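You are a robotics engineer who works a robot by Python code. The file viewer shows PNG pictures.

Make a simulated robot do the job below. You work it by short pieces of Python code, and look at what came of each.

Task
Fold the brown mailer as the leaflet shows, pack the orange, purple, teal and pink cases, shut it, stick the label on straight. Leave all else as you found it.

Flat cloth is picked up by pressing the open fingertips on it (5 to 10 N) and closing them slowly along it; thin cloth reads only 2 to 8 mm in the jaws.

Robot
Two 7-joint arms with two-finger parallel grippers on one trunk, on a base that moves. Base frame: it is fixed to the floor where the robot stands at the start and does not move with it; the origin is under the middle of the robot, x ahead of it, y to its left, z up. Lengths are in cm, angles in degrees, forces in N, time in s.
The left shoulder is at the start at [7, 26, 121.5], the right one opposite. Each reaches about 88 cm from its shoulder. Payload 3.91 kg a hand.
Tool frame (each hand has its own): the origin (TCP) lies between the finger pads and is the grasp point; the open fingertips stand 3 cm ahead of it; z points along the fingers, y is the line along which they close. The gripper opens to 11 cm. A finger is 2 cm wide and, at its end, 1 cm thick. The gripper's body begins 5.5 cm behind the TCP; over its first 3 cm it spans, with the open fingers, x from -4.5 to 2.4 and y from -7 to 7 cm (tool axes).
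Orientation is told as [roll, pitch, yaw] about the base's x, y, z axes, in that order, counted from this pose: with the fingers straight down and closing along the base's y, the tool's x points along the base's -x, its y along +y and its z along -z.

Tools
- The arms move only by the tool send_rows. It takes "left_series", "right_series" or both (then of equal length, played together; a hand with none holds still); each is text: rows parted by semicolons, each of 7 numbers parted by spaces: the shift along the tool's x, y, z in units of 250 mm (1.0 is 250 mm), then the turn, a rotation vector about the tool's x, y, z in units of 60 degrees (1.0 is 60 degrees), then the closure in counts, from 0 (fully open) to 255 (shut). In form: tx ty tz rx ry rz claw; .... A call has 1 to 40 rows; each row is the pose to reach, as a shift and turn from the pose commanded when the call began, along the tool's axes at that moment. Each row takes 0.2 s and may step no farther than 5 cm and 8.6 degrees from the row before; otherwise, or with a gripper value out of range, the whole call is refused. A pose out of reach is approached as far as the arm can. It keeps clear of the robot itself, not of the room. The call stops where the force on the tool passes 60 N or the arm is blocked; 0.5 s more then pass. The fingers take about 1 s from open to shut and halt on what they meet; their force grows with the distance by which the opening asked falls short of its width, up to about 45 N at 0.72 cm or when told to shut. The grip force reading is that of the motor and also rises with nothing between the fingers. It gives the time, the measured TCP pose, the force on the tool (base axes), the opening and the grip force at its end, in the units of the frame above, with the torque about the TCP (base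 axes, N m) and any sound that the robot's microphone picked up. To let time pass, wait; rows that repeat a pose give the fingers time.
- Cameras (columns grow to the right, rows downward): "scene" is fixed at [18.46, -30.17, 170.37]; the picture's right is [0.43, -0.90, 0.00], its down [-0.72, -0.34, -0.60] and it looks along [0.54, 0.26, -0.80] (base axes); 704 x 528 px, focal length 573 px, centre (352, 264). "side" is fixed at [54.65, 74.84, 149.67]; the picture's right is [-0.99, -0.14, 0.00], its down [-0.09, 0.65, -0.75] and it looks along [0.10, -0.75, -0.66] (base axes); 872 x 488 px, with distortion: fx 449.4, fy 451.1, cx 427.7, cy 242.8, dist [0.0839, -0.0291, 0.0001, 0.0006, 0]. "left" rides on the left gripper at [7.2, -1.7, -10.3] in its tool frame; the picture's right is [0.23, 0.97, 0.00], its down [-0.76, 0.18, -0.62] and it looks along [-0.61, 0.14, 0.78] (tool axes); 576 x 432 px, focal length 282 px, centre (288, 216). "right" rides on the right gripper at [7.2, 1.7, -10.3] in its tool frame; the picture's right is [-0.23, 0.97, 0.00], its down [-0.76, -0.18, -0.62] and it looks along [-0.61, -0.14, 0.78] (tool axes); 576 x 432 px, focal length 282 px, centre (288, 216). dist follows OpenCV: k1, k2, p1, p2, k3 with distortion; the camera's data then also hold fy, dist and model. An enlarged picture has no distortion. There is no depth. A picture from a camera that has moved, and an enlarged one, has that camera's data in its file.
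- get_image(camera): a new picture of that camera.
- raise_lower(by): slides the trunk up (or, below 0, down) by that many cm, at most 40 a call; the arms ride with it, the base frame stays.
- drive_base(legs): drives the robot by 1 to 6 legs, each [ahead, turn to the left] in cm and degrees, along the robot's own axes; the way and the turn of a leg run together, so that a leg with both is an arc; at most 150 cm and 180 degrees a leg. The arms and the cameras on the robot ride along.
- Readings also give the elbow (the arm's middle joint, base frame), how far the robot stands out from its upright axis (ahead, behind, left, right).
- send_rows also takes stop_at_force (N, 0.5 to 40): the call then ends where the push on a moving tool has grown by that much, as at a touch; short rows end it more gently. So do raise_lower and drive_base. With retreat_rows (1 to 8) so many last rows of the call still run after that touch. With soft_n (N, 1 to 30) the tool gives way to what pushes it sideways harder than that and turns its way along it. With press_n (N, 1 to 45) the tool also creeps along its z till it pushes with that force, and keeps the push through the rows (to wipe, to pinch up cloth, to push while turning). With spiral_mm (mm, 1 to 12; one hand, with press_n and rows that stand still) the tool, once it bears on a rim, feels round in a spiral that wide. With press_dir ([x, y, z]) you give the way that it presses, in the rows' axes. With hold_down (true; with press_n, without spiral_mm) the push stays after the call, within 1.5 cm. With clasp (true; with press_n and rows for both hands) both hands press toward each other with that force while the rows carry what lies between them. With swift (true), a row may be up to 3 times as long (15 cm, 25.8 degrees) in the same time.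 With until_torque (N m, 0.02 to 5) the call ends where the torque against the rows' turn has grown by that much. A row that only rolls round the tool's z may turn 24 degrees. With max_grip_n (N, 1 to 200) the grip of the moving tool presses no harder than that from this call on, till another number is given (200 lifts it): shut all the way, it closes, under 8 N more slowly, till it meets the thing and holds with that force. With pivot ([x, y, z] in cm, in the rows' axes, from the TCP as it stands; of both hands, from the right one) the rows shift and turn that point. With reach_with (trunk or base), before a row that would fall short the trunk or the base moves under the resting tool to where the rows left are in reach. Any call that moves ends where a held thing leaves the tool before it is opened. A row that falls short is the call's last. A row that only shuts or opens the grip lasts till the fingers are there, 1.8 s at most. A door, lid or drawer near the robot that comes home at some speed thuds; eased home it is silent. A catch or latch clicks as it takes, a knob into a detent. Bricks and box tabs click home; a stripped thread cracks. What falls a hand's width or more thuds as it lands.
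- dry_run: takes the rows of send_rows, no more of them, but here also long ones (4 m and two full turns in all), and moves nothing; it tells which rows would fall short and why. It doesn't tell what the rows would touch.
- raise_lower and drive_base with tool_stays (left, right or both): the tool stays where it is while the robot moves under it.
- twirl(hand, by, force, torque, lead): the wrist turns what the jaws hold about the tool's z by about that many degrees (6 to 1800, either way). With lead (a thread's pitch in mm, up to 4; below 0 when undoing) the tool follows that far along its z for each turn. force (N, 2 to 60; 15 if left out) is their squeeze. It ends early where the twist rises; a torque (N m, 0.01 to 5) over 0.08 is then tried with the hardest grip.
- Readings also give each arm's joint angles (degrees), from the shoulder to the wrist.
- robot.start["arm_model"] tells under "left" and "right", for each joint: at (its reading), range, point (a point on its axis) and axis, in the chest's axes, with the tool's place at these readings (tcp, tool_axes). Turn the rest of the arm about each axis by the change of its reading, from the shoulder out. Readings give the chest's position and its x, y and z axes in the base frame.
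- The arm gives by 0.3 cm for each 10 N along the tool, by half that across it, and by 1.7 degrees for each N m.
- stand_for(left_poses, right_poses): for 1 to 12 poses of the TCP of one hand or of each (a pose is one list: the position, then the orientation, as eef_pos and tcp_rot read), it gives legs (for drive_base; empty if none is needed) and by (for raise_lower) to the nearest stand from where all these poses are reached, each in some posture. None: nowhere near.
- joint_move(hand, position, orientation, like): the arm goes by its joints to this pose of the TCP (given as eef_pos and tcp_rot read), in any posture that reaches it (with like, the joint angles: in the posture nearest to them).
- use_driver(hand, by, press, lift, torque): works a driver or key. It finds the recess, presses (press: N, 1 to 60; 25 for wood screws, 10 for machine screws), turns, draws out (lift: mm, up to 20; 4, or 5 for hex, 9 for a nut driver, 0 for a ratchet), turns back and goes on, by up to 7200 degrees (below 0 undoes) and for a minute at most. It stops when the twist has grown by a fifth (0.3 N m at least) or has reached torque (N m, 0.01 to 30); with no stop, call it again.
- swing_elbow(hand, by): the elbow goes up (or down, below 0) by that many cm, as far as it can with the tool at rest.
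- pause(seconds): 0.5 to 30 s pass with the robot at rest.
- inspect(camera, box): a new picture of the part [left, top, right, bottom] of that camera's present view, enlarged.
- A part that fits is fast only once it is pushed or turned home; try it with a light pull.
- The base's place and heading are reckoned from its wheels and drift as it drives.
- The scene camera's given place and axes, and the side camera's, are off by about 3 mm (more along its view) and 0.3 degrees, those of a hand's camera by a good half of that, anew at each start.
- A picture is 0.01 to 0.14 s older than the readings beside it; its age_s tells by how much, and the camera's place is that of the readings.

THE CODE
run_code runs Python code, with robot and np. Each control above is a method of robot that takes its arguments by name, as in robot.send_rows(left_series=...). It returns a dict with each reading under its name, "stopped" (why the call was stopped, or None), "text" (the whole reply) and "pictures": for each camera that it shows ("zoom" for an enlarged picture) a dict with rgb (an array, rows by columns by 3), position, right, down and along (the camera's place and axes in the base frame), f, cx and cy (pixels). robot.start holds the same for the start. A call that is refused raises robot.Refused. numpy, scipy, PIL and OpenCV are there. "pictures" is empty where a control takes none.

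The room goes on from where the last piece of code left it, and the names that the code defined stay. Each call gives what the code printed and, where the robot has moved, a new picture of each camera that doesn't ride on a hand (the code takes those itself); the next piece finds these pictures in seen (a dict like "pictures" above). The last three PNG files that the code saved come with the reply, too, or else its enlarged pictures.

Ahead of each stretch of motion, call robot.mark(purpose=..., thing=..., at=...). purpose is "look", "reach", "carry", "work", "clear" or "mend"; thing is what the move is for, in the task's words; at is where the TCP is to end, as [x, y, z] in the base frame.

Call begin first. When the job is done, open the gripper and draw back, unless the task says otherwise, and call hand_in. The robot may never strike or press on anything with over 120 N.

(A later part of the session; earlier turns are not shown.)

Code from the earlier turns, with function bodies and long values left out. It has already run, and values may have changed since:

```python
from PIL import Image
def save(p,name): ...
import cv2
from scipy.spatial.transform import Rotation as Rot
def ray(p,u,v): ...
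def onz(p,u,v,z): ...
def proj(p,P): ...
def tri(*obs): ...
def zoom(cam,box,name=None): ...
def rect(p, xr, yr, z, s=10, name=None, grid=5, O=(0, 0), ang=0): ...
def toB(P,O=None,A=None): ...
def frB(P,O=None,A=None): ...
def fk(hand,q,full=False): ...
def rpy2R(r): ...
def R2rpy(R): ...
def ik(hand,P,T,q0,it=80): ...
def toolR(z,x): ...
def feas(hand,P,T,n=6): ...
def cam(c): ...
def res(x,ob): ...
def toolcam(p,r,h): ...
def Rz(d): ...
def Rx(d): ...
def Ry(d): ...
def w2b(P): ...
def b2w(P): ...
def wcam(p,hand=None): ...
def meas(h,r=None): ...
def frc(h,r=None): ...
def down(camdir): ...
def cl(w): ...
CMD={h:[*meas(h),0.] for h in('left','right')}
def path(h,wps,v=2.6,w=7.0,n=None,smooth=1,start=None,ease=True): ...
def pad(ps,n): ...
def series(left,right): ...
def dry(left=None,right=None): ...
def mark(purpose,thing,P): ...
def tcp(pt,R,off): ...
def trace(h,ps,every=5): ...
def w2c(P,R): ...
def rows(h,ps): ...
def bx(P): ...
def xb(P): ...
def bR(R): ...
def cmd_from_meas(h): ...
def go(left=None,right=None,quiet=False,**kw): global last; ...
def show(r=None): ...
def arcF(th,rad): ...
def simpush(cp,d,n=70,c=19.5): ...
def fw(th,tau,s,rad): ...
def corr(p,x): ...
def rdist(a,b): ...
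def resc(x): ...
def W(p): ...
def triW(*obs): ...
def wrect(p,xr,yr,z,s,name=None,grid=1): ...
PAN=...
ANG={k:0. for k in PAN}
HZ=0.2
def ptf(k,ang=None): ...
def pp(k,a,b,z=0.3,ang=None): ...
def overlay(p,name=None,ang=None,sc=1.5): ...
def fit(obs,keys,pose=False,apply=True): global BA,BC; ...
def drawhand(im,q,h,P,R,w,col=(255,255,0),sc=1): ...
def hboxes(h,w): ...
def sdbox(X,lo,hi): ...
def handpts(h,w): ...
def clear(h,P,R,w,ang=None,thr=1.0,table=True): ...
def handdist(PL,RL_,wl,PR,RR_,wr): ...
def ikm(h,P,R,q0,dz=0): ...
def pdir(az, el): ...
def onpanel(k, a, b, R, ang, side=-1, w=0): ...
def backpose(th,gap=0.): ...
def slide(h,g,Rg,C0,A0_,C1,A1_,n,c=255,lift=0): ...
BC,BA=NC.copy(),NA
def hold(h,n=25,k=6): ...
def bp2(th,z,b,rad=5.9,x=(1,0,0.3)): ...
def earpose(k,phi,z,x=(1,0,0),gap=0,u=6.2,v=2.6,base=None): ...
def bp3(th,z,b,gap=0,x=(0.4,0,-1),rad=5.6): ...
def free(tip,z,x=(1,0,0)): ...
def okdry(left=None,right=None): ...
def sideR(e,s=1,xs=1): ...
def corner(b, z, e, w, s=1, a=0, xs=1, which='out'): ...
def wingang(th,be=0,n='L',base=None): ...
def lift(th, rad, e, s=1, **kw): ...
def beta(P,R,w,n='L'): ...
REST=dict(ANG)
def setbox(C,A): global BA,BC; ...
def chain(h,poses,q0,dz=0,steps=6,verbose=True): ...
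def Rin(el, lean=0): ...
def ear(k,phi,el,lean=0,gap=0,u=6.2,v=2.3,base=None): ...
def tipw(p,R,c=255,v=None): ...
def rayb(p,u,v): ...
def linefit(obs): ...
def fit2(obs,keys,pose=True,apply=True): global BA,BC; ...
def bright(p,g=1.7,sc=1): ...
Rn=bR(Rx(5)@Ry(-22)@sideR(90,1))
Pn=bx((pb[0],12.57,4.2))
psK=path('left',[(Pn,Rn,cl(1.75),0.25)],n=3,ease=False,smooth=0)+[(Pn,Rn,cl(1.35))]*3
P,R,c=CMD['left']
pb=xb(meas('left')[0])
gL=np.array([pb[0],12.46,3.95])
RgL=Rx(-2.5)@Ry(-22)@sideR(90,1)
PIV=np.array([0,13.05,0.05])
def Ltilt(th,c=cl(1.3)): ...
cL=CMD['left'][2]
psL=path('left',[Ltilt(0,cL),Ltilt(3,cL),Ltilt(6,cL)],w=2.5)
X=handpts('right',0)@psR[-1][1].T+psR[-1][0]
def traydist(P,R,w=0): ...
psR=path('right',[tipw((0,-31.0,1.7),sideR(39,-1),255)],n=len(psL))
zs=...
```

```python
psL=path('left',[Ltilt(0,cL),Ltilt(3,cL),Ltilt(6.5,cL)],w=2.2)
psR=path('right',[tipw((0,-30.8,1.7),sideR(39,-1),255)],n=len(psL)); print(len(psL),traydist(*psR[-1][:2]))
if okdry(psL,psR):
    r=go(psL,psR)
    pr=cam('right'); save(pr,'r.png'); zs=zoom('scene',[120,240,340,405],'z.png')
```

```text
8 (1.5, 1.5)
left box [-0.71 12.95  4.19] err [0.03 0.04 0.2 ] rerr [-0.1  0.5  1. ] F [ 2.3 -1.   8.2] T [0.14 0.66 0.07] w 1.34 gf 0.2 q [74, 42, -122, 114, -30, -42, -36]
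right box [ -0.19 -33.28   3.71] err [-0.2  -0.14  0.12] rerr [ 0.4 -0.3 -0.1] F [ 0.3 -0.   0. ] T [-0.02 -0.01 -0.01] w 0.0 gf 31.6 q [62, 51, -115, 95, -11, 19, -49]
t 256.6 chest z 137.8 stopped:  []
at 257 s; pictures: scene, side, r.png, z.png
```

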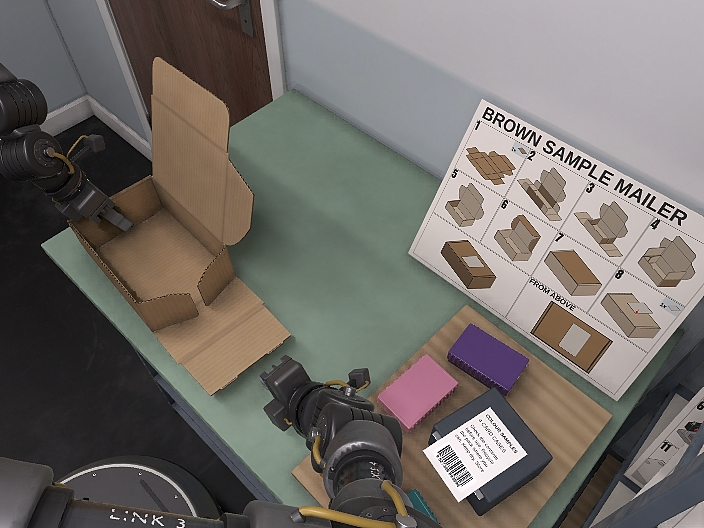

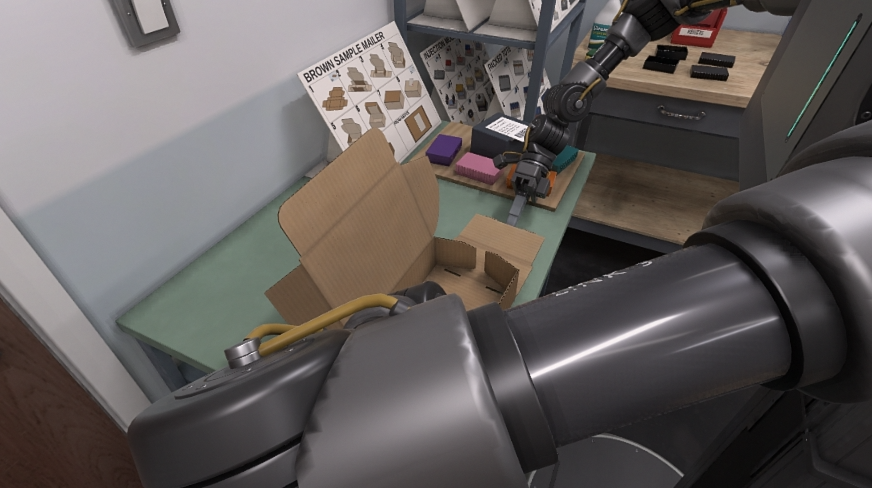

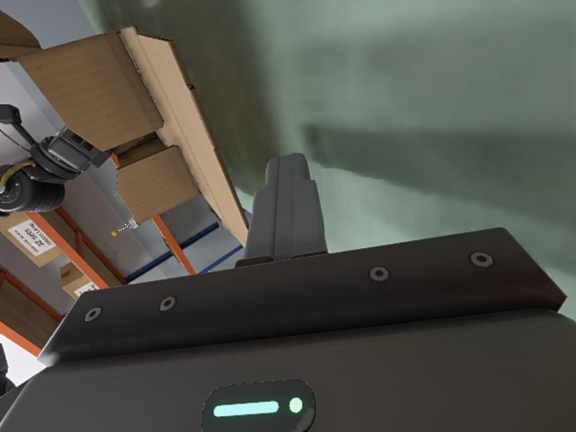

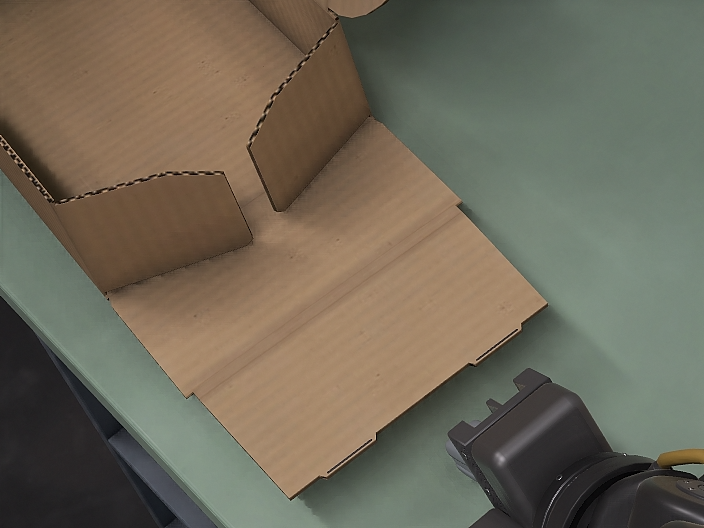

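```python
def ptf(k,ang=None):
    ang=ANG if ang is None else ang
    par,hp,ax,_=PAN[k]
    if par is None:
        Rr=Rx(-ang['floor']); return Rr,PIV-Rr@PIV
    Rp,tp=ptf(par,ang); Rr=Rot.from_rotvec(np.radians(ang[k])*np.array([*ax,0.])).as_matrix(); h=np.array([*hp,HZ])
    return Rp@Rr,Rp@(h-Rr@h)+tp
ANG.update(REST); ANG['floor']=6; pd=seen['side']; zd=zoom('side',[410,200,560,300],'zd.png')
obs=[(zs,'inR',(-7.55,-28.85),(291,497)),(zs,'inR',(7.55,-28.85),(548,304)),(zs,'outR',(-8.25,-20.65),(186,397)),(zs,'outR',(8.25,-20.65),(462,203)),(zs,'outR',(-8.25,-12.85),(107,296)),(zs,'outR',(8.25,-12.85),(372,117)),
 (zs,'efR',(-14.05,-20.2,.18),(223,173)),(zs,'efR',(-8.8,-20.2,.05),(252,238)),(zs,'efR',(-15.7,-12.55,.18),(56,202)),(zs,'ebR',(14.05,-20.2,.18),(250,146)),(zs,'ebR',(8.8,-20.2,.18),(275,208)),(zs,'ebR',(15.7,-12.55,.18),(337,18)),
 (pr,'inR',(7.55,-28.85),(173,41)),(pr,'outR',(8.25,-20.65),(134,27)),(pr,'ebR',(14.05,-20.2,.18),(105,134)),(pr,'efR',(-14.05,-20.2,.18),(117,170)),(pd,'inR',(7.55,-28.85),(478,214)),(pd,'inR',(-7.55,-28.85),(543.5,237))]
fit2(obs,['floor','outR','inR','front','back','efR','ebR'])
overlay(zs,'z.png'); overlay(pr,'r.png'); overlay(zd,'zd.png',None,1.2)
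for k,ab in [('outR',(0,-12.85)),('outR',(0,-20.65)),('inR',(0,-28.85)),('efR',(-8.4,-19.8)),('ebR',(8.4,-19.8))]: print(k,pp(k,*ab,0.05).round(2))
```

```text
{'floor': 5.62, 'outR': 0.4, 'inR': 0.73, 'front': 88.97, 'back': 89.51, 'efR': 68.15, 'ebR': 73.82, 'a': -8.74, 'b': 10.45, 'rot': -4.88} res [0.25 0.13 0.23 0.1  0.07 0.33 0.06 0.07 0.11 0.05 0.07 0.39 0.17 0.29
 1.05 0.08 0.4  0.29]
outR [  0.   -12.73   2.59]
outR [  0.   -20.48   3.4 ]
inR [  0.   -28.63   4.36]
efR [ -1.43 -15.2    3.4 ]
ebR [  1.18 -14.53   3.28]
at 257 s; pictures: z.png, r.png, zd.png
```

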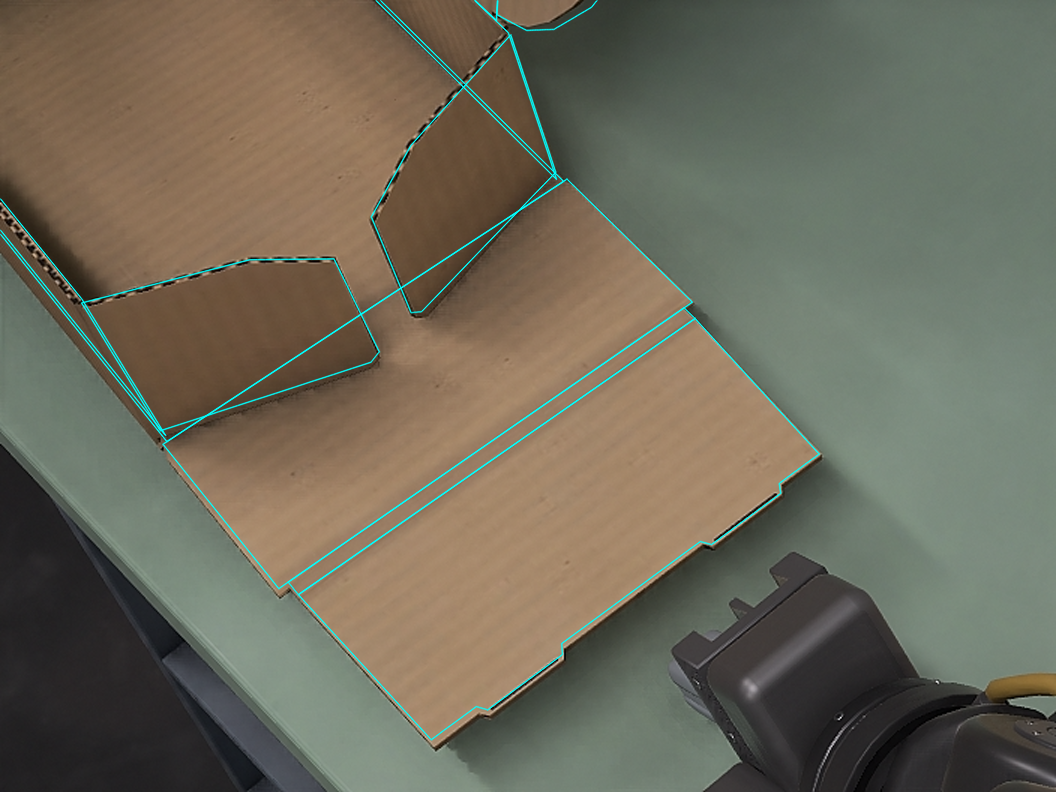

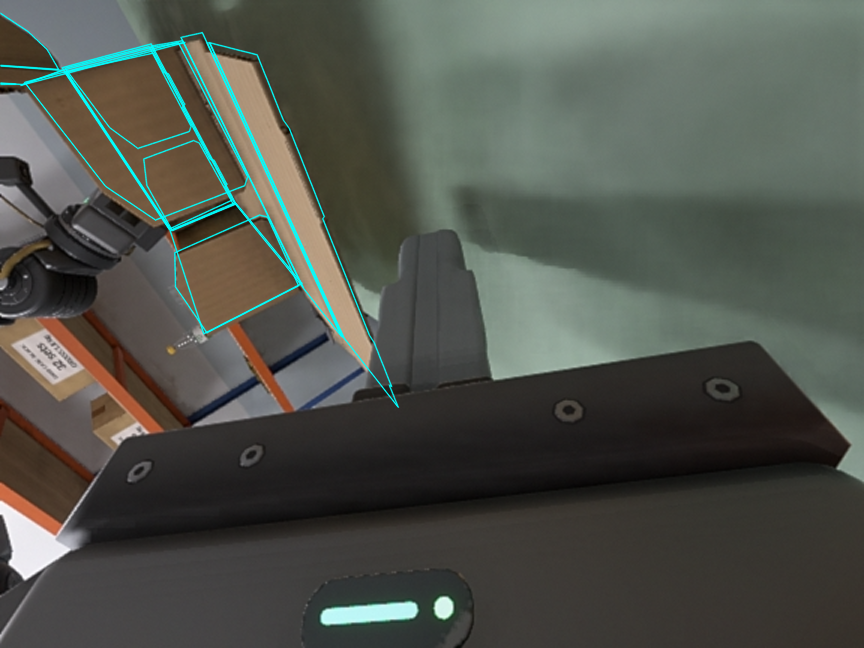

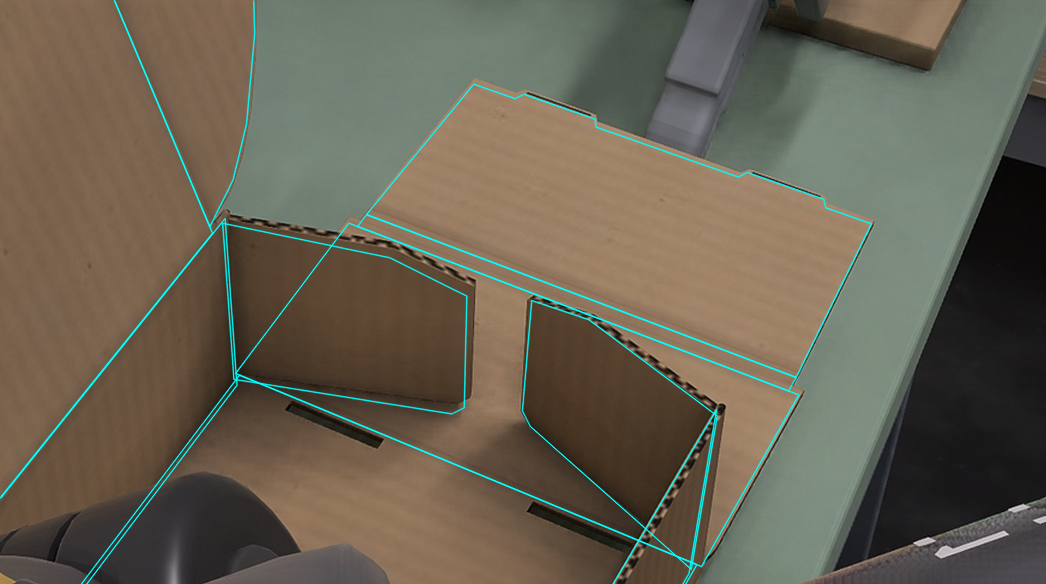

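```python
tl=ANG['floor']; q_=PIV+Rx(tl)@(xb(meas('left')[0])-PIV); print(q_, np.degrees(Rot.from_matrix(Rx(tl)@Rz(-BA)@meas('left')[1]@(Ry(-22)@sideR(90,1)).T).as_rotvec()).round(1))
REST.update(efR=68,ebR=74,front=88,back=87,floor=0)
gL=np.array([q_[0],12.48,4.0]); RgL=Rx(-2.5)@Ry(-22)@sideR(90,1)
Lend=(bx((q_[0],12.48,3.65)),bR(Ry(-22)@sideR(90,1)),cL)
wpR=[tipw((0,-28.0,2.0),sideR(38,-1),255,1.5),lift(20,15.0,34,-1),lift(36,13.6,26,-1),lift(52,11.9,20,-1)]
psR=path('right',wpR,v=1.4,w=5)
n=len(psR); print(n)
psL=[tuple(CMD['left'])]*4+path('left',[Ltilt(2.5,cL),Ltilt(0,cL),Lend],n=n-4)
for (P,R,c_),l in zip(psR,psL): print(xb(P+3*R[:,2]).round(1),traydist(P,R),clear('right',P,R,0,wingang(60,30,'R'),1.5).get('table'),np.degrees(np.arcsin((Rz(-BA)@l[1])[1,2])).round(1))
print(okdry(psL,psR))
```

```text
[-1.33348323 12.41234883  4.14725255] [-3.5  0.1  3.3]
12
[  0.9 -30.4   1.7] (1.8, 1.9) 0.9 -7.5
[  0.6 -29.5   1.8] (2.3, 2.3) 1.0 -7.5
[  0.2 -28.5   2.2] (3.1, 3.2) 1.3 -7.5
[  0.  -27.9   3.1] (3.8, 4.0) None -7.5
[  0.  -27.4   4.2] (4.4, 4.8) None -7.2
[ -0.  -26.5   5.3] (5.2, 5.6) None -6.3
[ -0.  -25.4   6.2] (6.1, 6.3) None -5.4
[  0.  -24.3   7. ] (7.0, 7.0) None -4.4
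[ -0.  -23.1   7.6] (7.4, 7.5) None -3.1
[  0.  -22.    8.1] (7.5, 8.0) None -1.8
[  0.  -21.1   8.4] (7.6, 8.5) None -0.5
[ -0.  -20.6   8.5] (7.7, 8.9) None -0.0
True
at 257 s; pictures: scene, side
```

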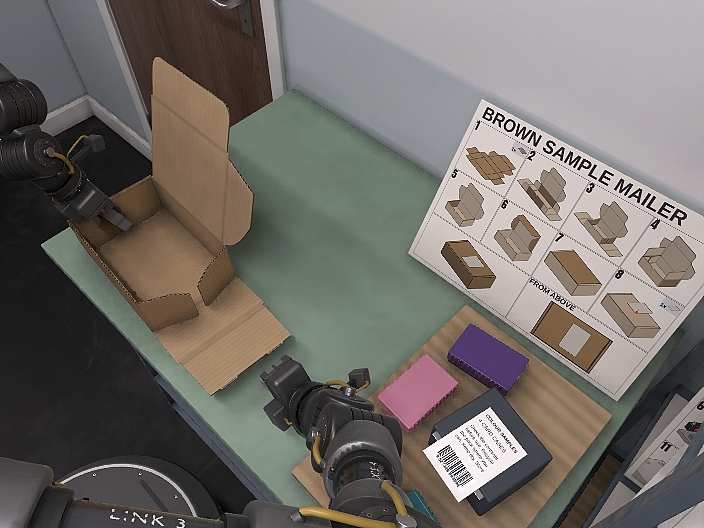

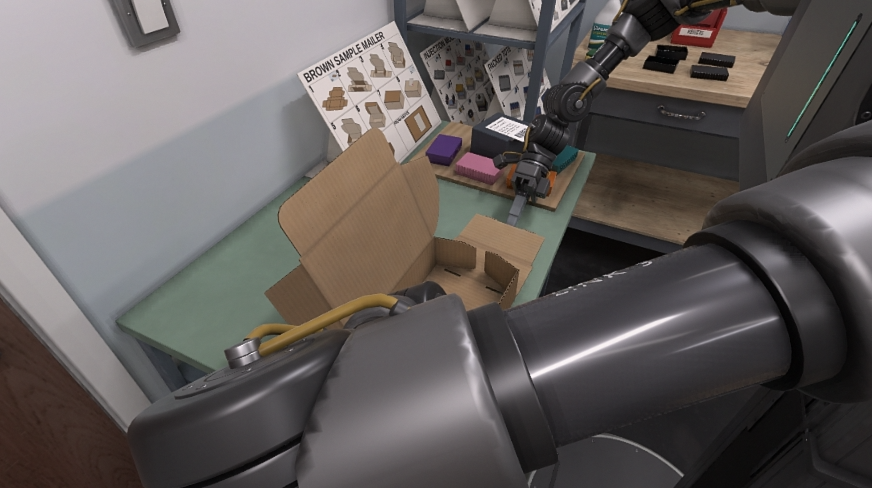

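```python
Lend=(bx((q_[0],12.5,3.6)),bR(Rx(5)@Ry(-22)@sideR(90,1)),cL)
psR=path('right',wpR,v=1.2,w=4); n=len(psR)
psL=[tuple(CMD['left'])]*4+path('left',[Ltilt(2.5,cL),Ltilt(0,cL),Lend],n=n-4)
if okdry(psL,psR):
    mark('work','brown mailer: right side wall',psR[-1][0])
    r=go(psL,psR)
    pr=cam('right'); save(pr,'r.png'); zs=zoom('scene',[120,240,340,405],'z.png')
```

```text
left box [-1.41 12.48  4.07] err [-0.08 -0.01  0.47] rerr [-1.3  1.1  0.1] F [ 1.4  7.3 16. ] T [-0.44  0.98 -0.29] w 1.46 gf 5.5 q [76, 32, -124, 113, -51, -47, -21]
right box [ -0.35 -23.52   9.8 ] err [-0.35 -0.05  0.24] rerr [ 0.1 -0.6  0.3] F [ 1.3 -2.7 -2.3] T [-0.09 -0.02  0.03] w 0.0 gf 31.4 q [56, 48, -108, 100, 2, 21, -45]
t 259.6 chest z 137.7 stopped:  []
at 260 s; pictures: scene, side, r.png, z.png
```

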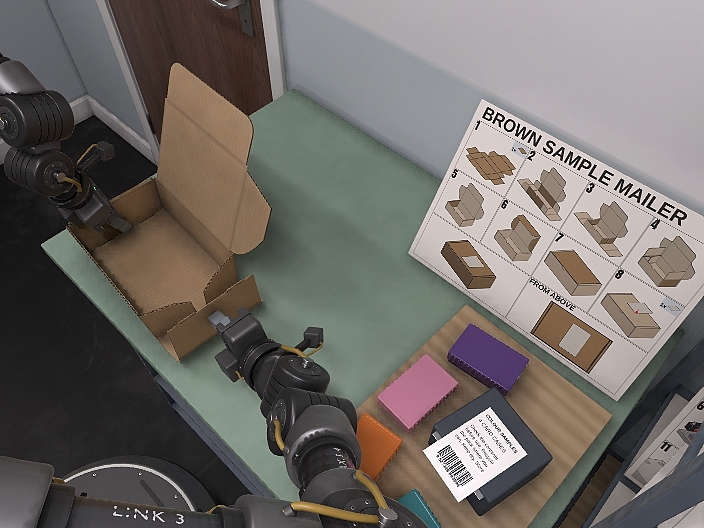

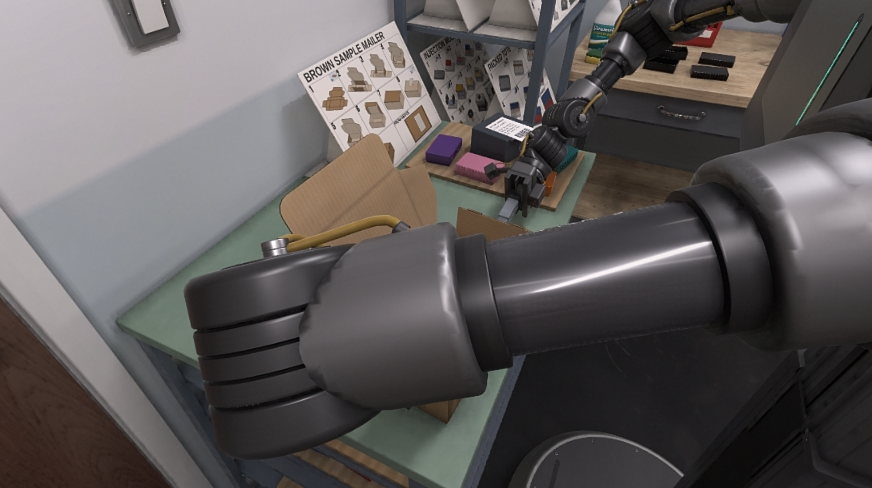

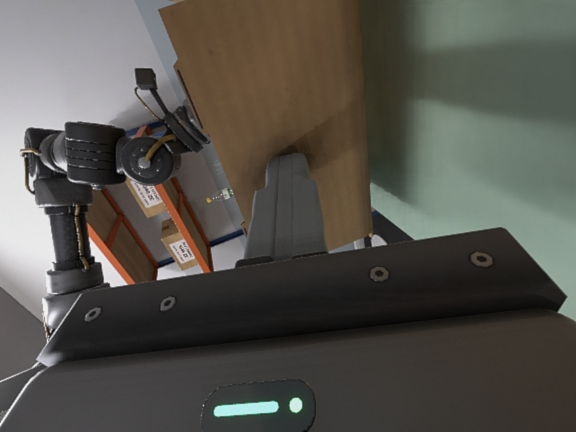

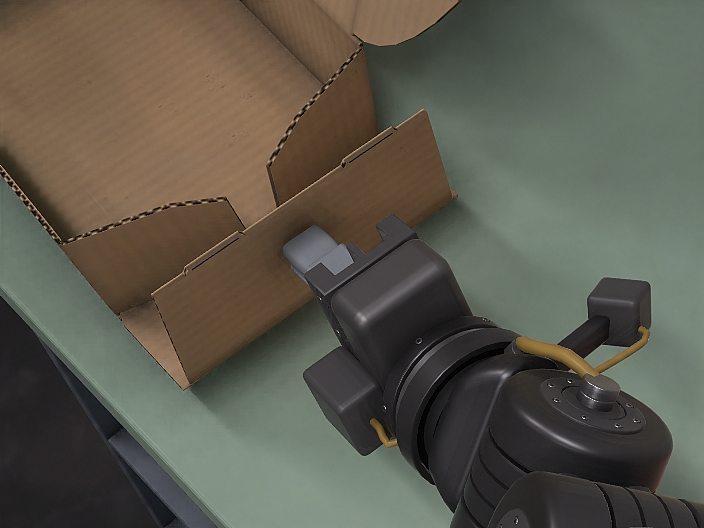

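```python
ANG.update(floor=0,outR=30,topR=25,inR=25)
obs=[(zs,'inR',(-7.55,-28.85,.18),(152,294)),(zs,'inR',(7.55,-28.85,.18),(425,110)),(zs,'outR',(-8.25,-20.65,.18),(183,389)),(zs,'outR',(8.25,-20.65,.18),(457,194)),(zs,'outR',(-8.25,-12.85),(119,318)),
 (zs,'efR',(-14.05,-20.2,.18),(226,199)),(zs,'efR',(-15.7,-12.55,.18),(62,241)),(zs,'ebR',(14.05,-20.2,.18),(269,165)),(zs,'ebR',(15.7,-12.55,.18),(361,44)),
 (pr,'inR',(7.55,-28.85,.05),(159,10)),(pr,'outR',(-8.25,-20.65,0.05),(372,236)),(seen['scene'],'outL',(-8.25,20.65,0.05),(69,225)),(seen['side'],'outL',(-8.25,12.85,0.05),(448,422))]
fit2(obs,['floor','outR','inR','front','back','efR','ebR'])
overlay(zs,'z.png'); overlay(pr,'r.png')
for k,ab in [('outR',(0,-12.85)),('outR',(0,-20.65)),('inR',(0,-28.85)),('efR',(-8.4,-19.8)),('ebR',(8.4,-19.8))]: print(k,pp(k,*ab,0.05).round(2))
```

```text
{'floor': 2.15, 'outR': 19.37, 'inR': 48.19, 'front': 84.61, 'back': 85.83, 'efR': 70.06, 'ebR': 73.21, 'a': -9.03, 'b': 10.22, 'rot': -4.01} res [0.04 0.04 0.08 0.07 0.07 0.02 0.03 0.03 0.11 0.07 0.21 0.32 0.21]
outR [  0.   -12.88   1.03]
outR [  0.   -20.14   3.89]
inR [  0.   -20.06  12.04]
efR [ -1.39 -15.1    2.19]
ebR [  1.24 -14.73   2.04]
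at 260 s; pictures: z.png, r.png
```

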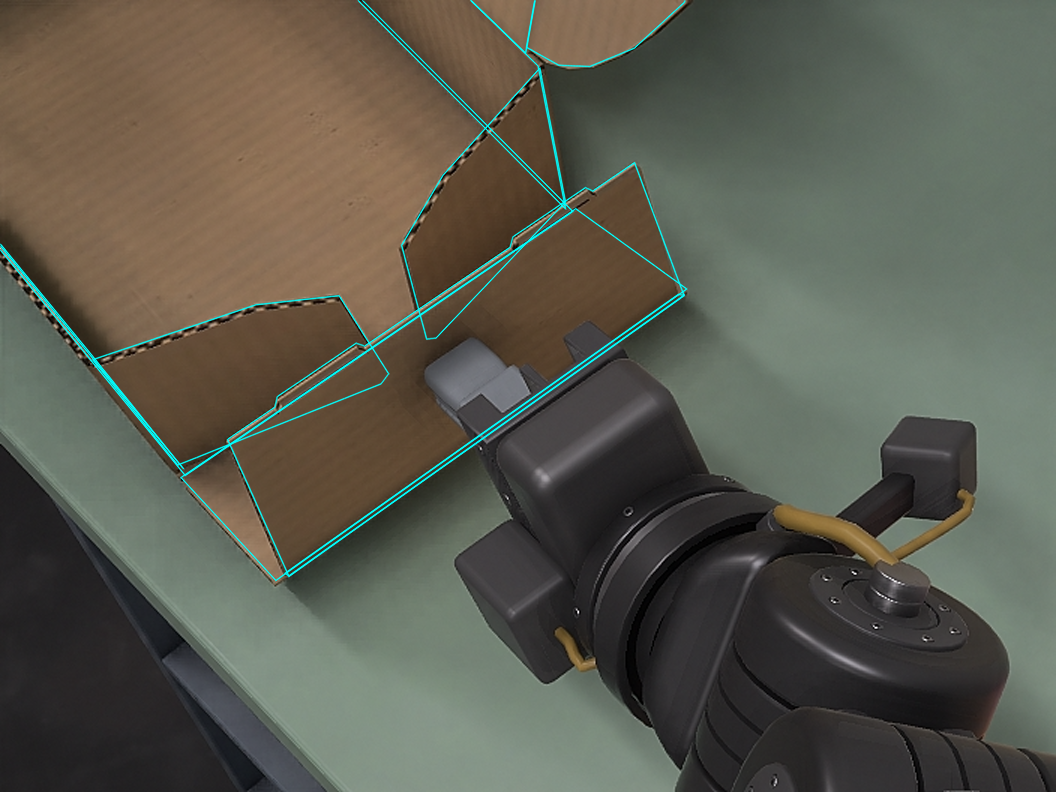

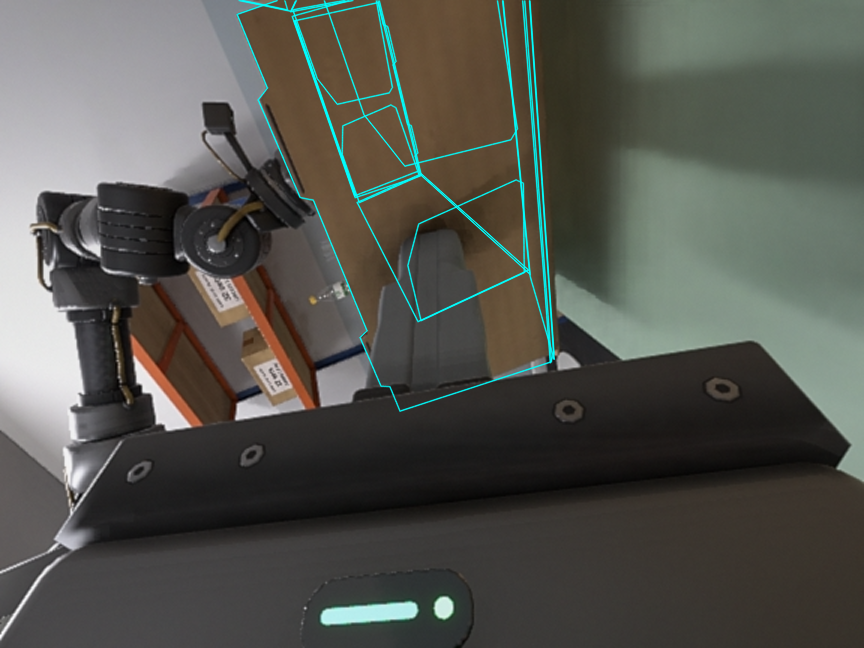

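```python
REST.update(efR=70,ebR=73,front=87,back=86,floor=0,outR=4,topR=18,inR=18); ANG.update(REST)
wp=[tipw((0,-21.8,11.0),sideR(36,-1),255),tipw((0,-20.5,13),Rx(33)@down(335),cl(1.5)),tipw((0,-18,10.5),Rx(10)@down(292),cl(3)),tipw((0,-17.3,3.2),Rin(90),cl(3.4))]
ps1=path('right',wp)
for P,R,c_ in ps1: print(xb(P+3*R[:,2]).round(1),round(11*(1-c_/255),1),clear('right',P,R,11*(1-c_/255),REST,2.0))
wp2=[tipw((0,-12.7,3.0),Rin(90),cl(3.6)),tipw((0,-9.2,3.0),Rin(90),cl(4.6),1.6),tipw((0,-7.5,3.0),Rin(90),cl(7.5),0.5),tipw((0,-7.4,3.0),Rin(90),cl(9.6),0.03)]
ps2=path('right',wp2,start=ps1[-1],ease=False); print(len(ps1),len(ps2))
an=dict(REST); an.update(efR=160,ebR=160); print(clear('right',*ps2[-1][:2],9.6,an,2.5),handdist(*CMD['left'][:2],1.4,*ps2[-1][:2],9.6))
if okdry(None,ps1):
    mark('mend','brown mailer: right ears',ps2[-1][0])
    r=go(None,ps1)
    pr=cam('right'); overlay(pr,'r.png'); zs=zoom('scene',[85,190,175,258]); save(bright(zs),'z.png')
```

```text
[ -0.  -20.6   9. ] 0.0 {}
[ -0.  -21.    9.6] 0.0 {}
[ -0.  -21.4  10.5] 0.0 {}
[  0.  -21.5  11.2] 0.2 {}
[  0.1 -21.3  11.6] 0.5 {}
[  0.1 -21.1  12. ] 0.8 {}
[  0.  -20.8  12.5] 1.1 {}
[  0.  -20.5  12.7] 1.4 {}
[  0.  -20.2  12.7] 1.7 {}
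[  0.1 -19.9  12.3] 1.9 {}
[  0.1 -19.5  12. ] 2.1 {}
[  0.1 -19.2  11.6] 2.3 {}
[  0.1 -18.8  11.3] 2.5 {}
[  0.1 -18.5  11. ] 2.7 {}
[  0.  -18.2  10.4] 2.9 {}
[  0.  -17.9   9.1] 3.1 {}
[  0.  -17.7   7.3] 3.2 {'efR': (2.0, 'tip+'), 'ebR': (1.6, 'tip-')}
[  0.  -17.5   5.4] 3.3 {'efR': (1.5, 'tip+'), 'ebR': (1.5, 'tip-')}
[  0.  -17.4   4. ] 3.4 {'efR': (1.2, 'fin+'), 'ebR': (1.5, 'fin-')}
[  0.  -17.3   3.2] 3.4 {'efR': (1.1, 'fin+'), 'ebR': (1.4, 'fin-')}
20 11
{'front': (2.0, 'fin+'), 'back': (2.0, 'fin-'), 'lid': (2.2, 'fin-'), 'efR': (-0.2, 'fin+'), 'ebR': (-0.1, 'fin-')} 9.0
left box [-1.   12.57  4.01] err [-0.14 -0.19  0.41] rerr [-0.6  1.3  0.6] F [ 1.   0.3 15.9] T [-0.11  1.03  0.02] w 1.36 gf 1.8 q [76, 31, -124, 113, -52, -47, -19]
right box [ -0.19 -17.38   6.43] err [-0.2  -0.06  0.23] rerr [ 0.3 -0.4 -0.2] F [ 0.4 -0.1  0.4] T [-0.04 -0.01 -0.01] w 3.43 gf 0.1 q [79, 7, -114, 97, -66, -15, 93]
t 264.8 chest z 137.52 stopped:  []
at 265 s; pictures: scene, side, r.png, z.png
```

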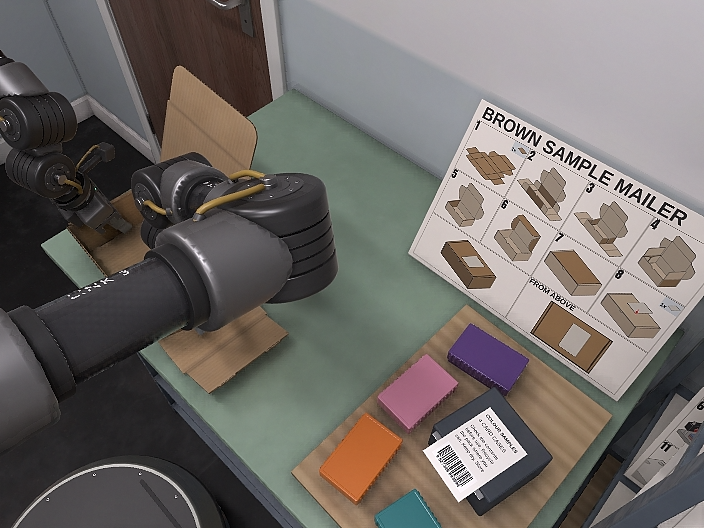

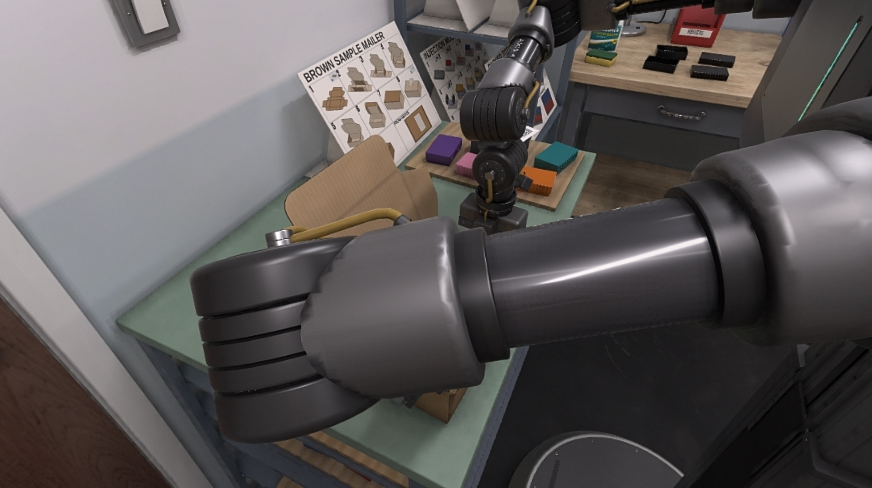

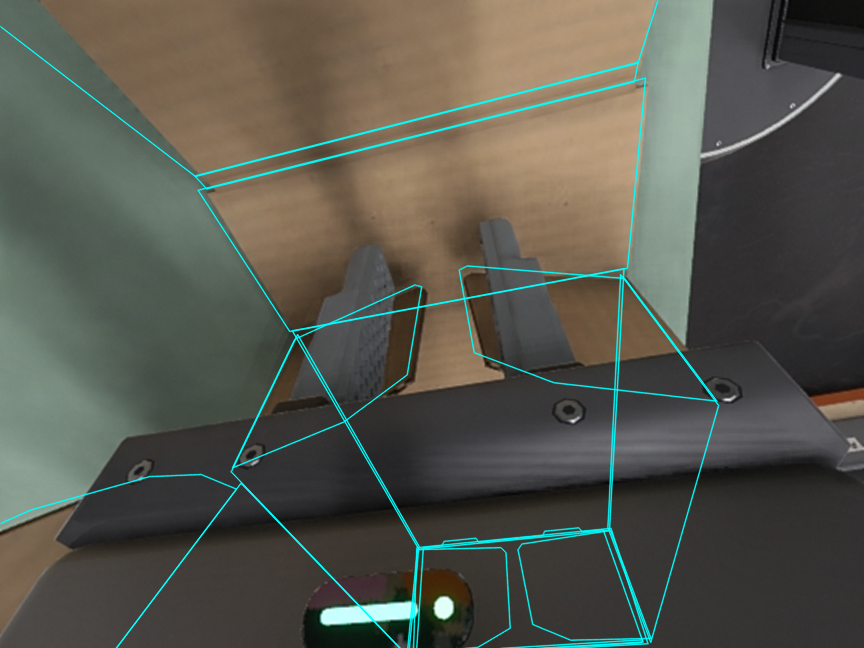

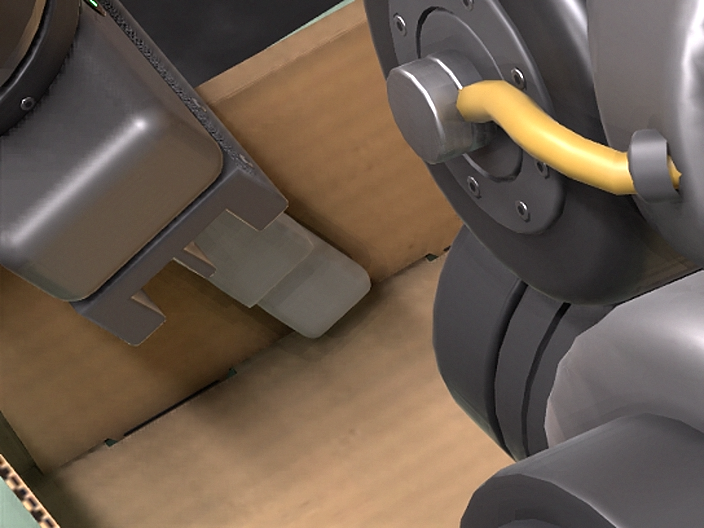

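```python
wp2=[tipw((0.05,-12.7,2.9),Rin(90),cl(3.6)),tipw((0.05,-9.3,2.9),Rin(90),cl(4.4),1.6),tipw((0.05,-7.5,2.9),Rin(90),cl(7.2),0.6)]
ps2=path('right',wp2); ps2+=[(ps2[-1][0],ps2[-1][1],cl(9.5))]
if okdry(None,ps2):
    r=go(None,ps2)
    pr=cam('right'); an=dict(REST); an.update(efR=160,ebR=160); overlay(pr,'r.png',an)
```

```text
left box [-1.01 12.58  4.01] err [-0.15 -0.18  0.41] rerr [-0.6  1.3  0.6] F [ 0.2 -0.  15.9] T [-0.1   0.98 -0.02] w 1.36 gf 2.2 q [76, 31, -124, 113, -52, -47, -19]
right box [-0.24 -7.46  6.16] err [-0.29  0.06  0.26] rerr [ 0.1 -0.2 -0.1] F [-0.2 -0.4  0. ] T [ 0.03 -0.01  0.01] w 9.48 gf 0.0 q [77, -8, -113, 80, -67, -10, 93]
t 267.1 chest z 137.69 stopped:  []
at 267 s; pictures: scene, side, r.png
```

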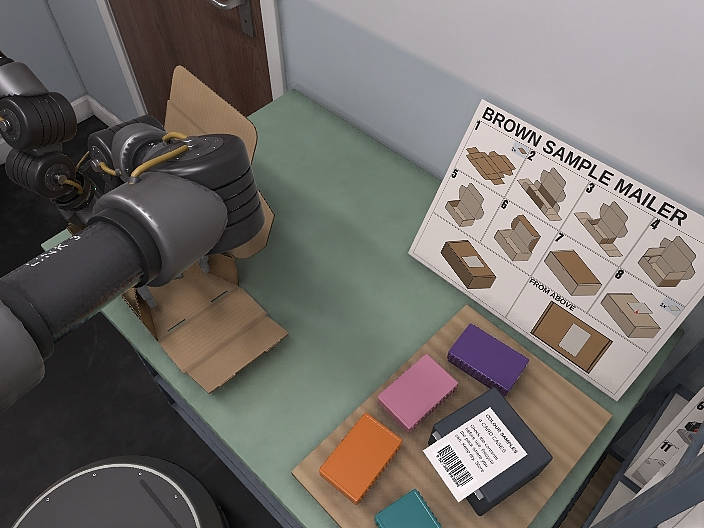

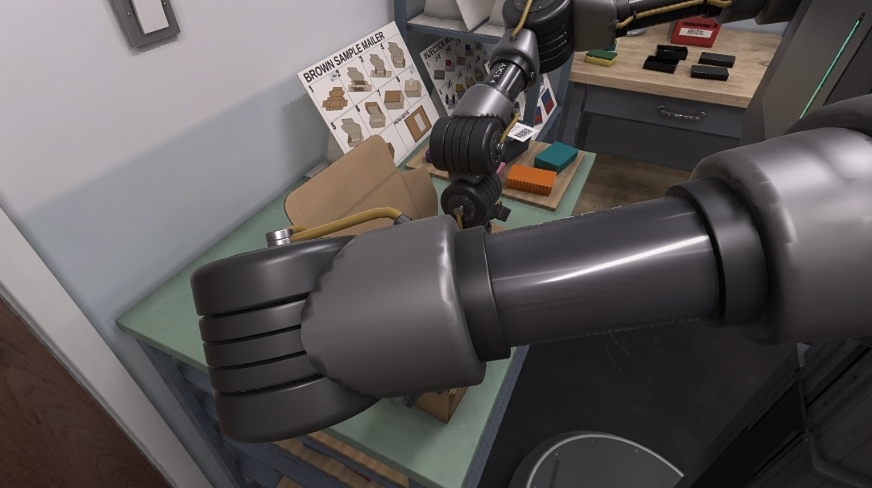

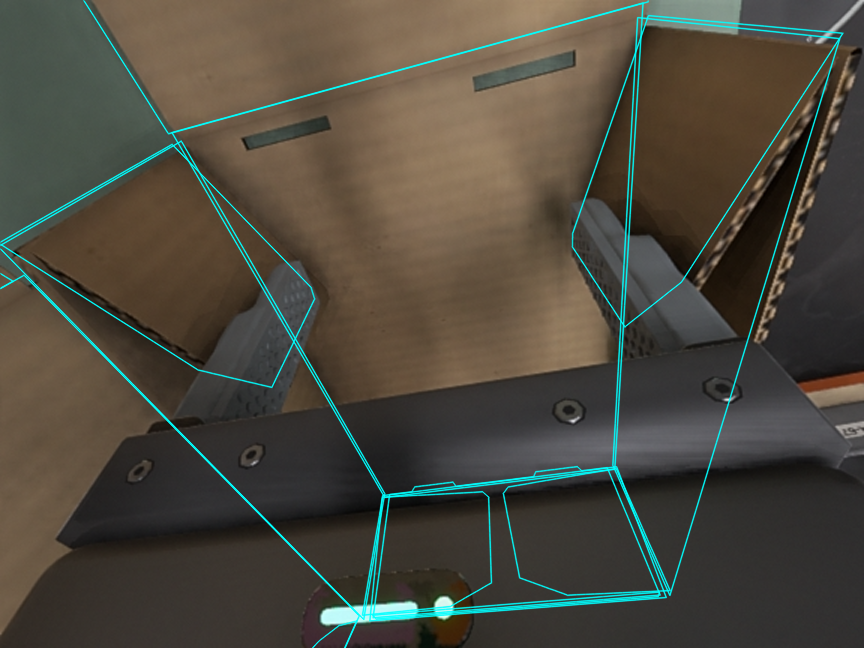

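```python
zs=zoom('scene',[120,260,320,410],'z.png')
```

```text
at 267 s; pictures: z.png
```

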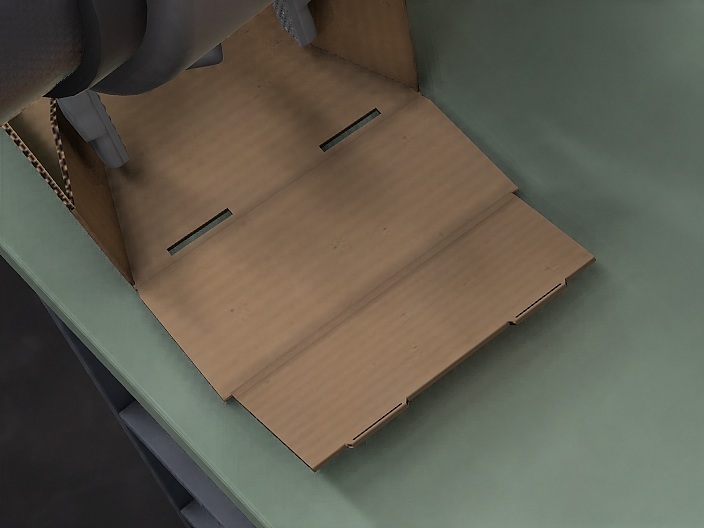

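```python
ANG.update(REST); ANG.update(topR=14,inR=14,outR=1)
obs=[(zs,'inR',(-7.55,-28.85,.3),(313,467)),(zs,'inR',(7.55,-28.85,.3),(595,258)),(zs,'outR',(-8.25,-20.65,.3),(226,399)),(zs,'outR',(8.25,-20.65,.3),(518,188)),(zs,'outR',(-8.25,-12.85),(138,291)),(zs,'outR',(8.25,-12.85),(429,98)),
 (pr,'floor',(6,-12.12),(244/1.5,143/1.5)),(pr,'floor',(-6,-12.12),(575/1.5,58/1.5)),(pr,'floor',(2.7,-12.12),(329/1.5,122/1.5)),(pr,'floor',(-2.7,-12.12),(474/1.5,84/1.5)),(seen['scene'],'outL',(-8.25,20.65,0.05),(69,225))]
fit2(obs,['outR','inR'])
REST.update(ANG); REST.update(efR=83,ebR=83)
print([pp(k,0,b,0.05).round(2) for k,b in(('outR',-20.65),('inR',-28.85))])
P,R,c=CMD['right']
wp=[tipw((0.1,-9.3,3.2),Rin(90),cl(4.6)),tipw((0,-13,5),Rin(90),cl(3)),tipw((0,-18,8.5),Rx(10)@down(292),cl(1)),tipw((0,-26,9),Rx(30)@down(330),255),tipw((0,-30.8,5.5),Rx(47)@down(355),255),tipw((0,-30,1.9),sideR(39,-1),255,1.8),tipw((0,-27.2,2.0),sideR(37,-1),255,1.4)]
ps3=[(P,R,cl(10.5))]+path('right',wp,start=(P,R,cl(10.5)))
for P_,R_,c_ in ps3: print(xb(P_+3*R_[:,2]).round(1),round(11*(1-c_/255),1),clear('right',P_,R_,11*(1-c_/255),REST,1.5),traydist(P_,R_))
```

```text
{'outR': 2.26, 'inR': 10.81, 'a': -9.09, 'b': 10.33, 'rot': -4.07} res [0.06 0.07 0.04 0.05 0.11 0.36 0.19 0.15 0.22 0.14 0.19]
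[array([  0.  , -20.65,   0.36]), array([  0.  , -28.06,   3.99])]
[ 0.1 -7.6  2.9] 10.5 {'back': (1.5, 'fin-')} (30.4, 28.5)
[ 0.1 -7.9  2.9] 9.9 {} (30.2, 28.3)
[ 0.1 -8.4  3. ] 7.9 {} (29.7, 27.9)
[ 0.1 -9.4  3.3] 5.4 {} (29.0, 27.2)
[  0.1 -11.    4.1] 3.9 {'efR': (1.0, 'fin+'), 'ebR': (1.0, 'fin-')} (27.8, 26.2)
[  0.  -13.    5.1] 2.9 {'efR': (-0.4, 'tip+'), 'ebR': (-0.4, 'tip-')} (26.4, 25.2)
[  0.  -14.6   6.1] 2.4 {'efR': (0.2, 'tip+'), 'ebR': (-0.1, 'tip-')} (24.6, 23.7)
[  0.  -16.    7.1] 1.8 {'ebR': (1.1, 'tip-')} (23.0, 22.4)
[  0.  -17.4   8. ] 1.2 {} (21.5, 21.3)
[  0.  -18.8   8.4] 0.9 {} (19.9, 20.0)
[  0.1 -20.1   8.6] 0.7 {} (18.3, 18.7)
[  0.1 -21.4   8.7] 0.6 {} (16.8, 17.4)
[  0.1 -22.7   8.8] 0.4 {} (15.4, 16.3)
[  0.1 -24.    8.8] 0.3 {} (14.2, 15.4)
[  0.  -25.3   8.8] 0.1 {} (13.1, 14.0)
[  0.  -26.5   8.5] 0.0 {} (11.9, 12.4)
[  0.  -27.6   7.8] 0.0 {} (10.4, 10.5)
[  0.  -28.7   7. ] 0.0 {} (8.6, 8.6)
[  0.  -29.8   6.2] 0.0 {} (6.6, 6.8)
[  0.  -30.4   5.1] 0.0 {} (4.9, 5.1)
[  0.  -30.4   3.6] 0.0 {} (3.6, 3.5)
[  0.  -29.7   2.4] 0.0 {'inR': (1.3, 'tip-')} (2.7, 2.7)
[  0.  -28.7   2. ] 0.0 {'inR': (1.0, 'tip-'), 'table': 1.1} (2.7, 2.8)
[  0.  -27.7   2. ] 0.0 {'inR': (0.4, 'tip-'), 'table': 1.1} (3.4, 3.2)
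[  0.  -27.2   2. ] 0.0 {'inR': (0.1, 'tip-'), 'table': 1.2} (3.8, 3.5)
at 267 s; pictures: none, as the robot has not moved
```

```python
def upc(b,z,e,w=0,s=-1,a=0):
    # pose with the upper finger's outer tip corner at (s*b,z)
    return corner(b+(w+1)*np.sin(np.radians(e)),z-(w+1)*np.cos(np.radians(e)),e,w,s,a)
wp3=wp+[upc(25.4,5.6,32)+(1.6,),upc(23.2,7.8,26)+(1.6,),upc(20.0,9.5,20)+(1.6,)]
ps3=[(P,R,cl(10.5))]+path('right',wp3,start=(P,R,cl(10.5)))
print(len(ps3),min(traydist(*p[:2])[0] for p in ps3))
if okdry(None,ps3):
    mark('work','brown mailer: right side wall',ps3[-1][0])
    r=go(None,ps3)
    pr=cam('right'); save(pr,'r.png'); zs=zoom('scene',[120,240,340,405],'z.png')
```

```text
31 2.7
left box [-0.95 12.48  4.01] err [-0.14 -0.17  0.41] rerr [-0.6  1.3  0.7] F [ 0.   1.3 14.2] T [-0.1   0.91  0.09] w 1.37 gf 1.6 q [76, 31, -124, 113, -52, -47, -19]
right box [ -0.18 -23.44   9.77] err [-0.2  -0.26  0.18] rerr [ 0.1 -0.4 -0. ] F [-0.4 -1.   0. ] T [ 0.05  0.02 -0.01] w 0.02 gf 34.9 q [57, 47, -109, 99, 2, 22, -44]
t 274.2 chest z 137.71 stopped:  []
at 274 s; pictures: scene, side, r.png, z.png
```

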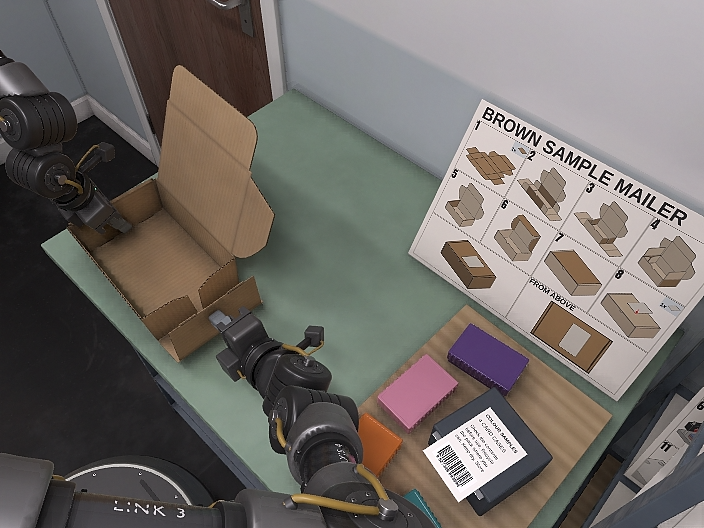

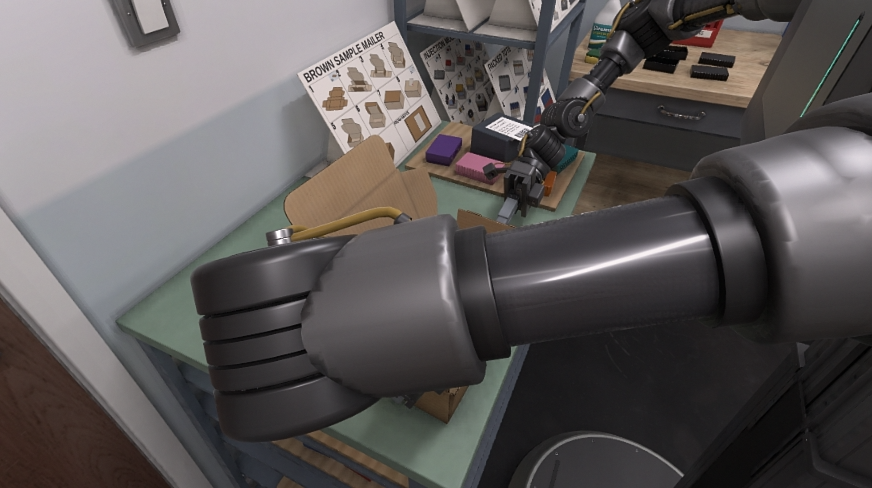

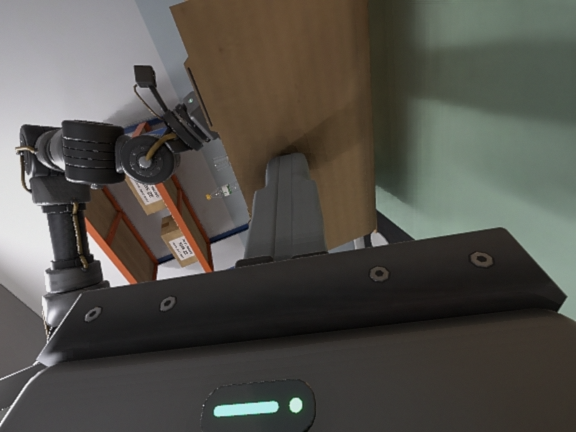

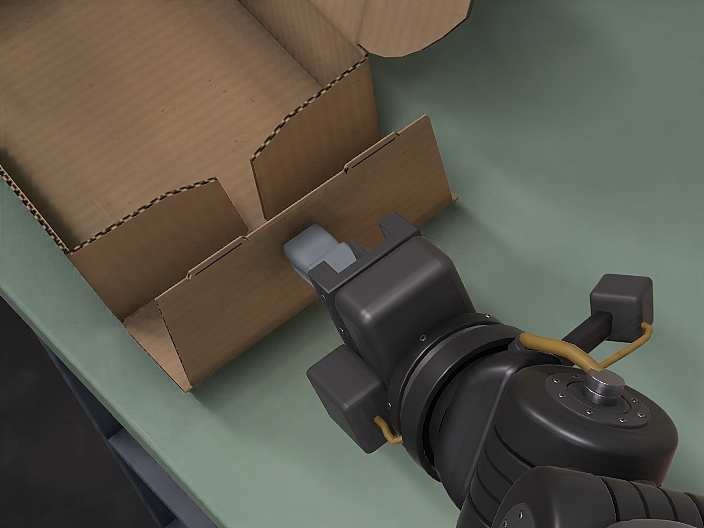

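```python
ANG.update(REST); ANG.update(floor=0,outR=25,topR=25,inR=35)
obs=[(zs,'inR',(-7.55,-28.85,.18),(156,299)),(zs,'inR',(7.55,-28.85,.18),(428,115)),(zs,'outR',(-8.25,-20.65,.18),(186,392)),(zs,'outR',(8.25,-20.65,.18),(458,197)),(zs,'outR',(-8.25,-12.85),(122,322)),
 (zs,'efR',(-14.05,-20.2,.18),(216,180)),(zs,'efR',(-15.7,-12.55,.18),(69,252)),(zs,'ebR',(14.05,-20.2,.18),(253,158)),(zs,'ebR',(15.7,-12.55,.18),(367,56)),
 (pr,'inR',(7.55,-28.85,.05),(169,7)),(pr,'outR',(-8.25,-20.65,0.05),(377,233)),(seen['scene'],'outL',(-8.25,20.65,0.05),(69,225)),(seen['side'],'outL',(-8.25,12.85,0.05),(448,422))]
fit2(obs,['outR','inR','front','back','efR','ebR'])
REST.update(ANG); overlay(zs,'z.png')
print([pp(k,0,b,0.05).round(2) for k,b in(('outR',-20.65),('inR',-28.85))],pp('efR',-15.25,-17.8),pp('ebR',15.25,-17.8))
```

```text
{'outR': 25.02, 'inR': 42.45, 'front': 84.65, 'back': 84.9, 'efR': 87.13, 'ebR': 86.28, 'a': -9.02, 'b': 10.29, 'rot': -3.99} res [0.05 0.1  0.1  0.05 0.29 0.03 0.16 0.02 0.18 0.12 0.14 0.18 0.26]
[array([  0.  , -19.98,   3.36]), array([  0.  , -20.16,  11.55])] [ -3.5409079  -12.71308768   7.80809317] [  3.51099112 -12.79069755   7.78802096]
at 274 s; pictures: z.png
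```

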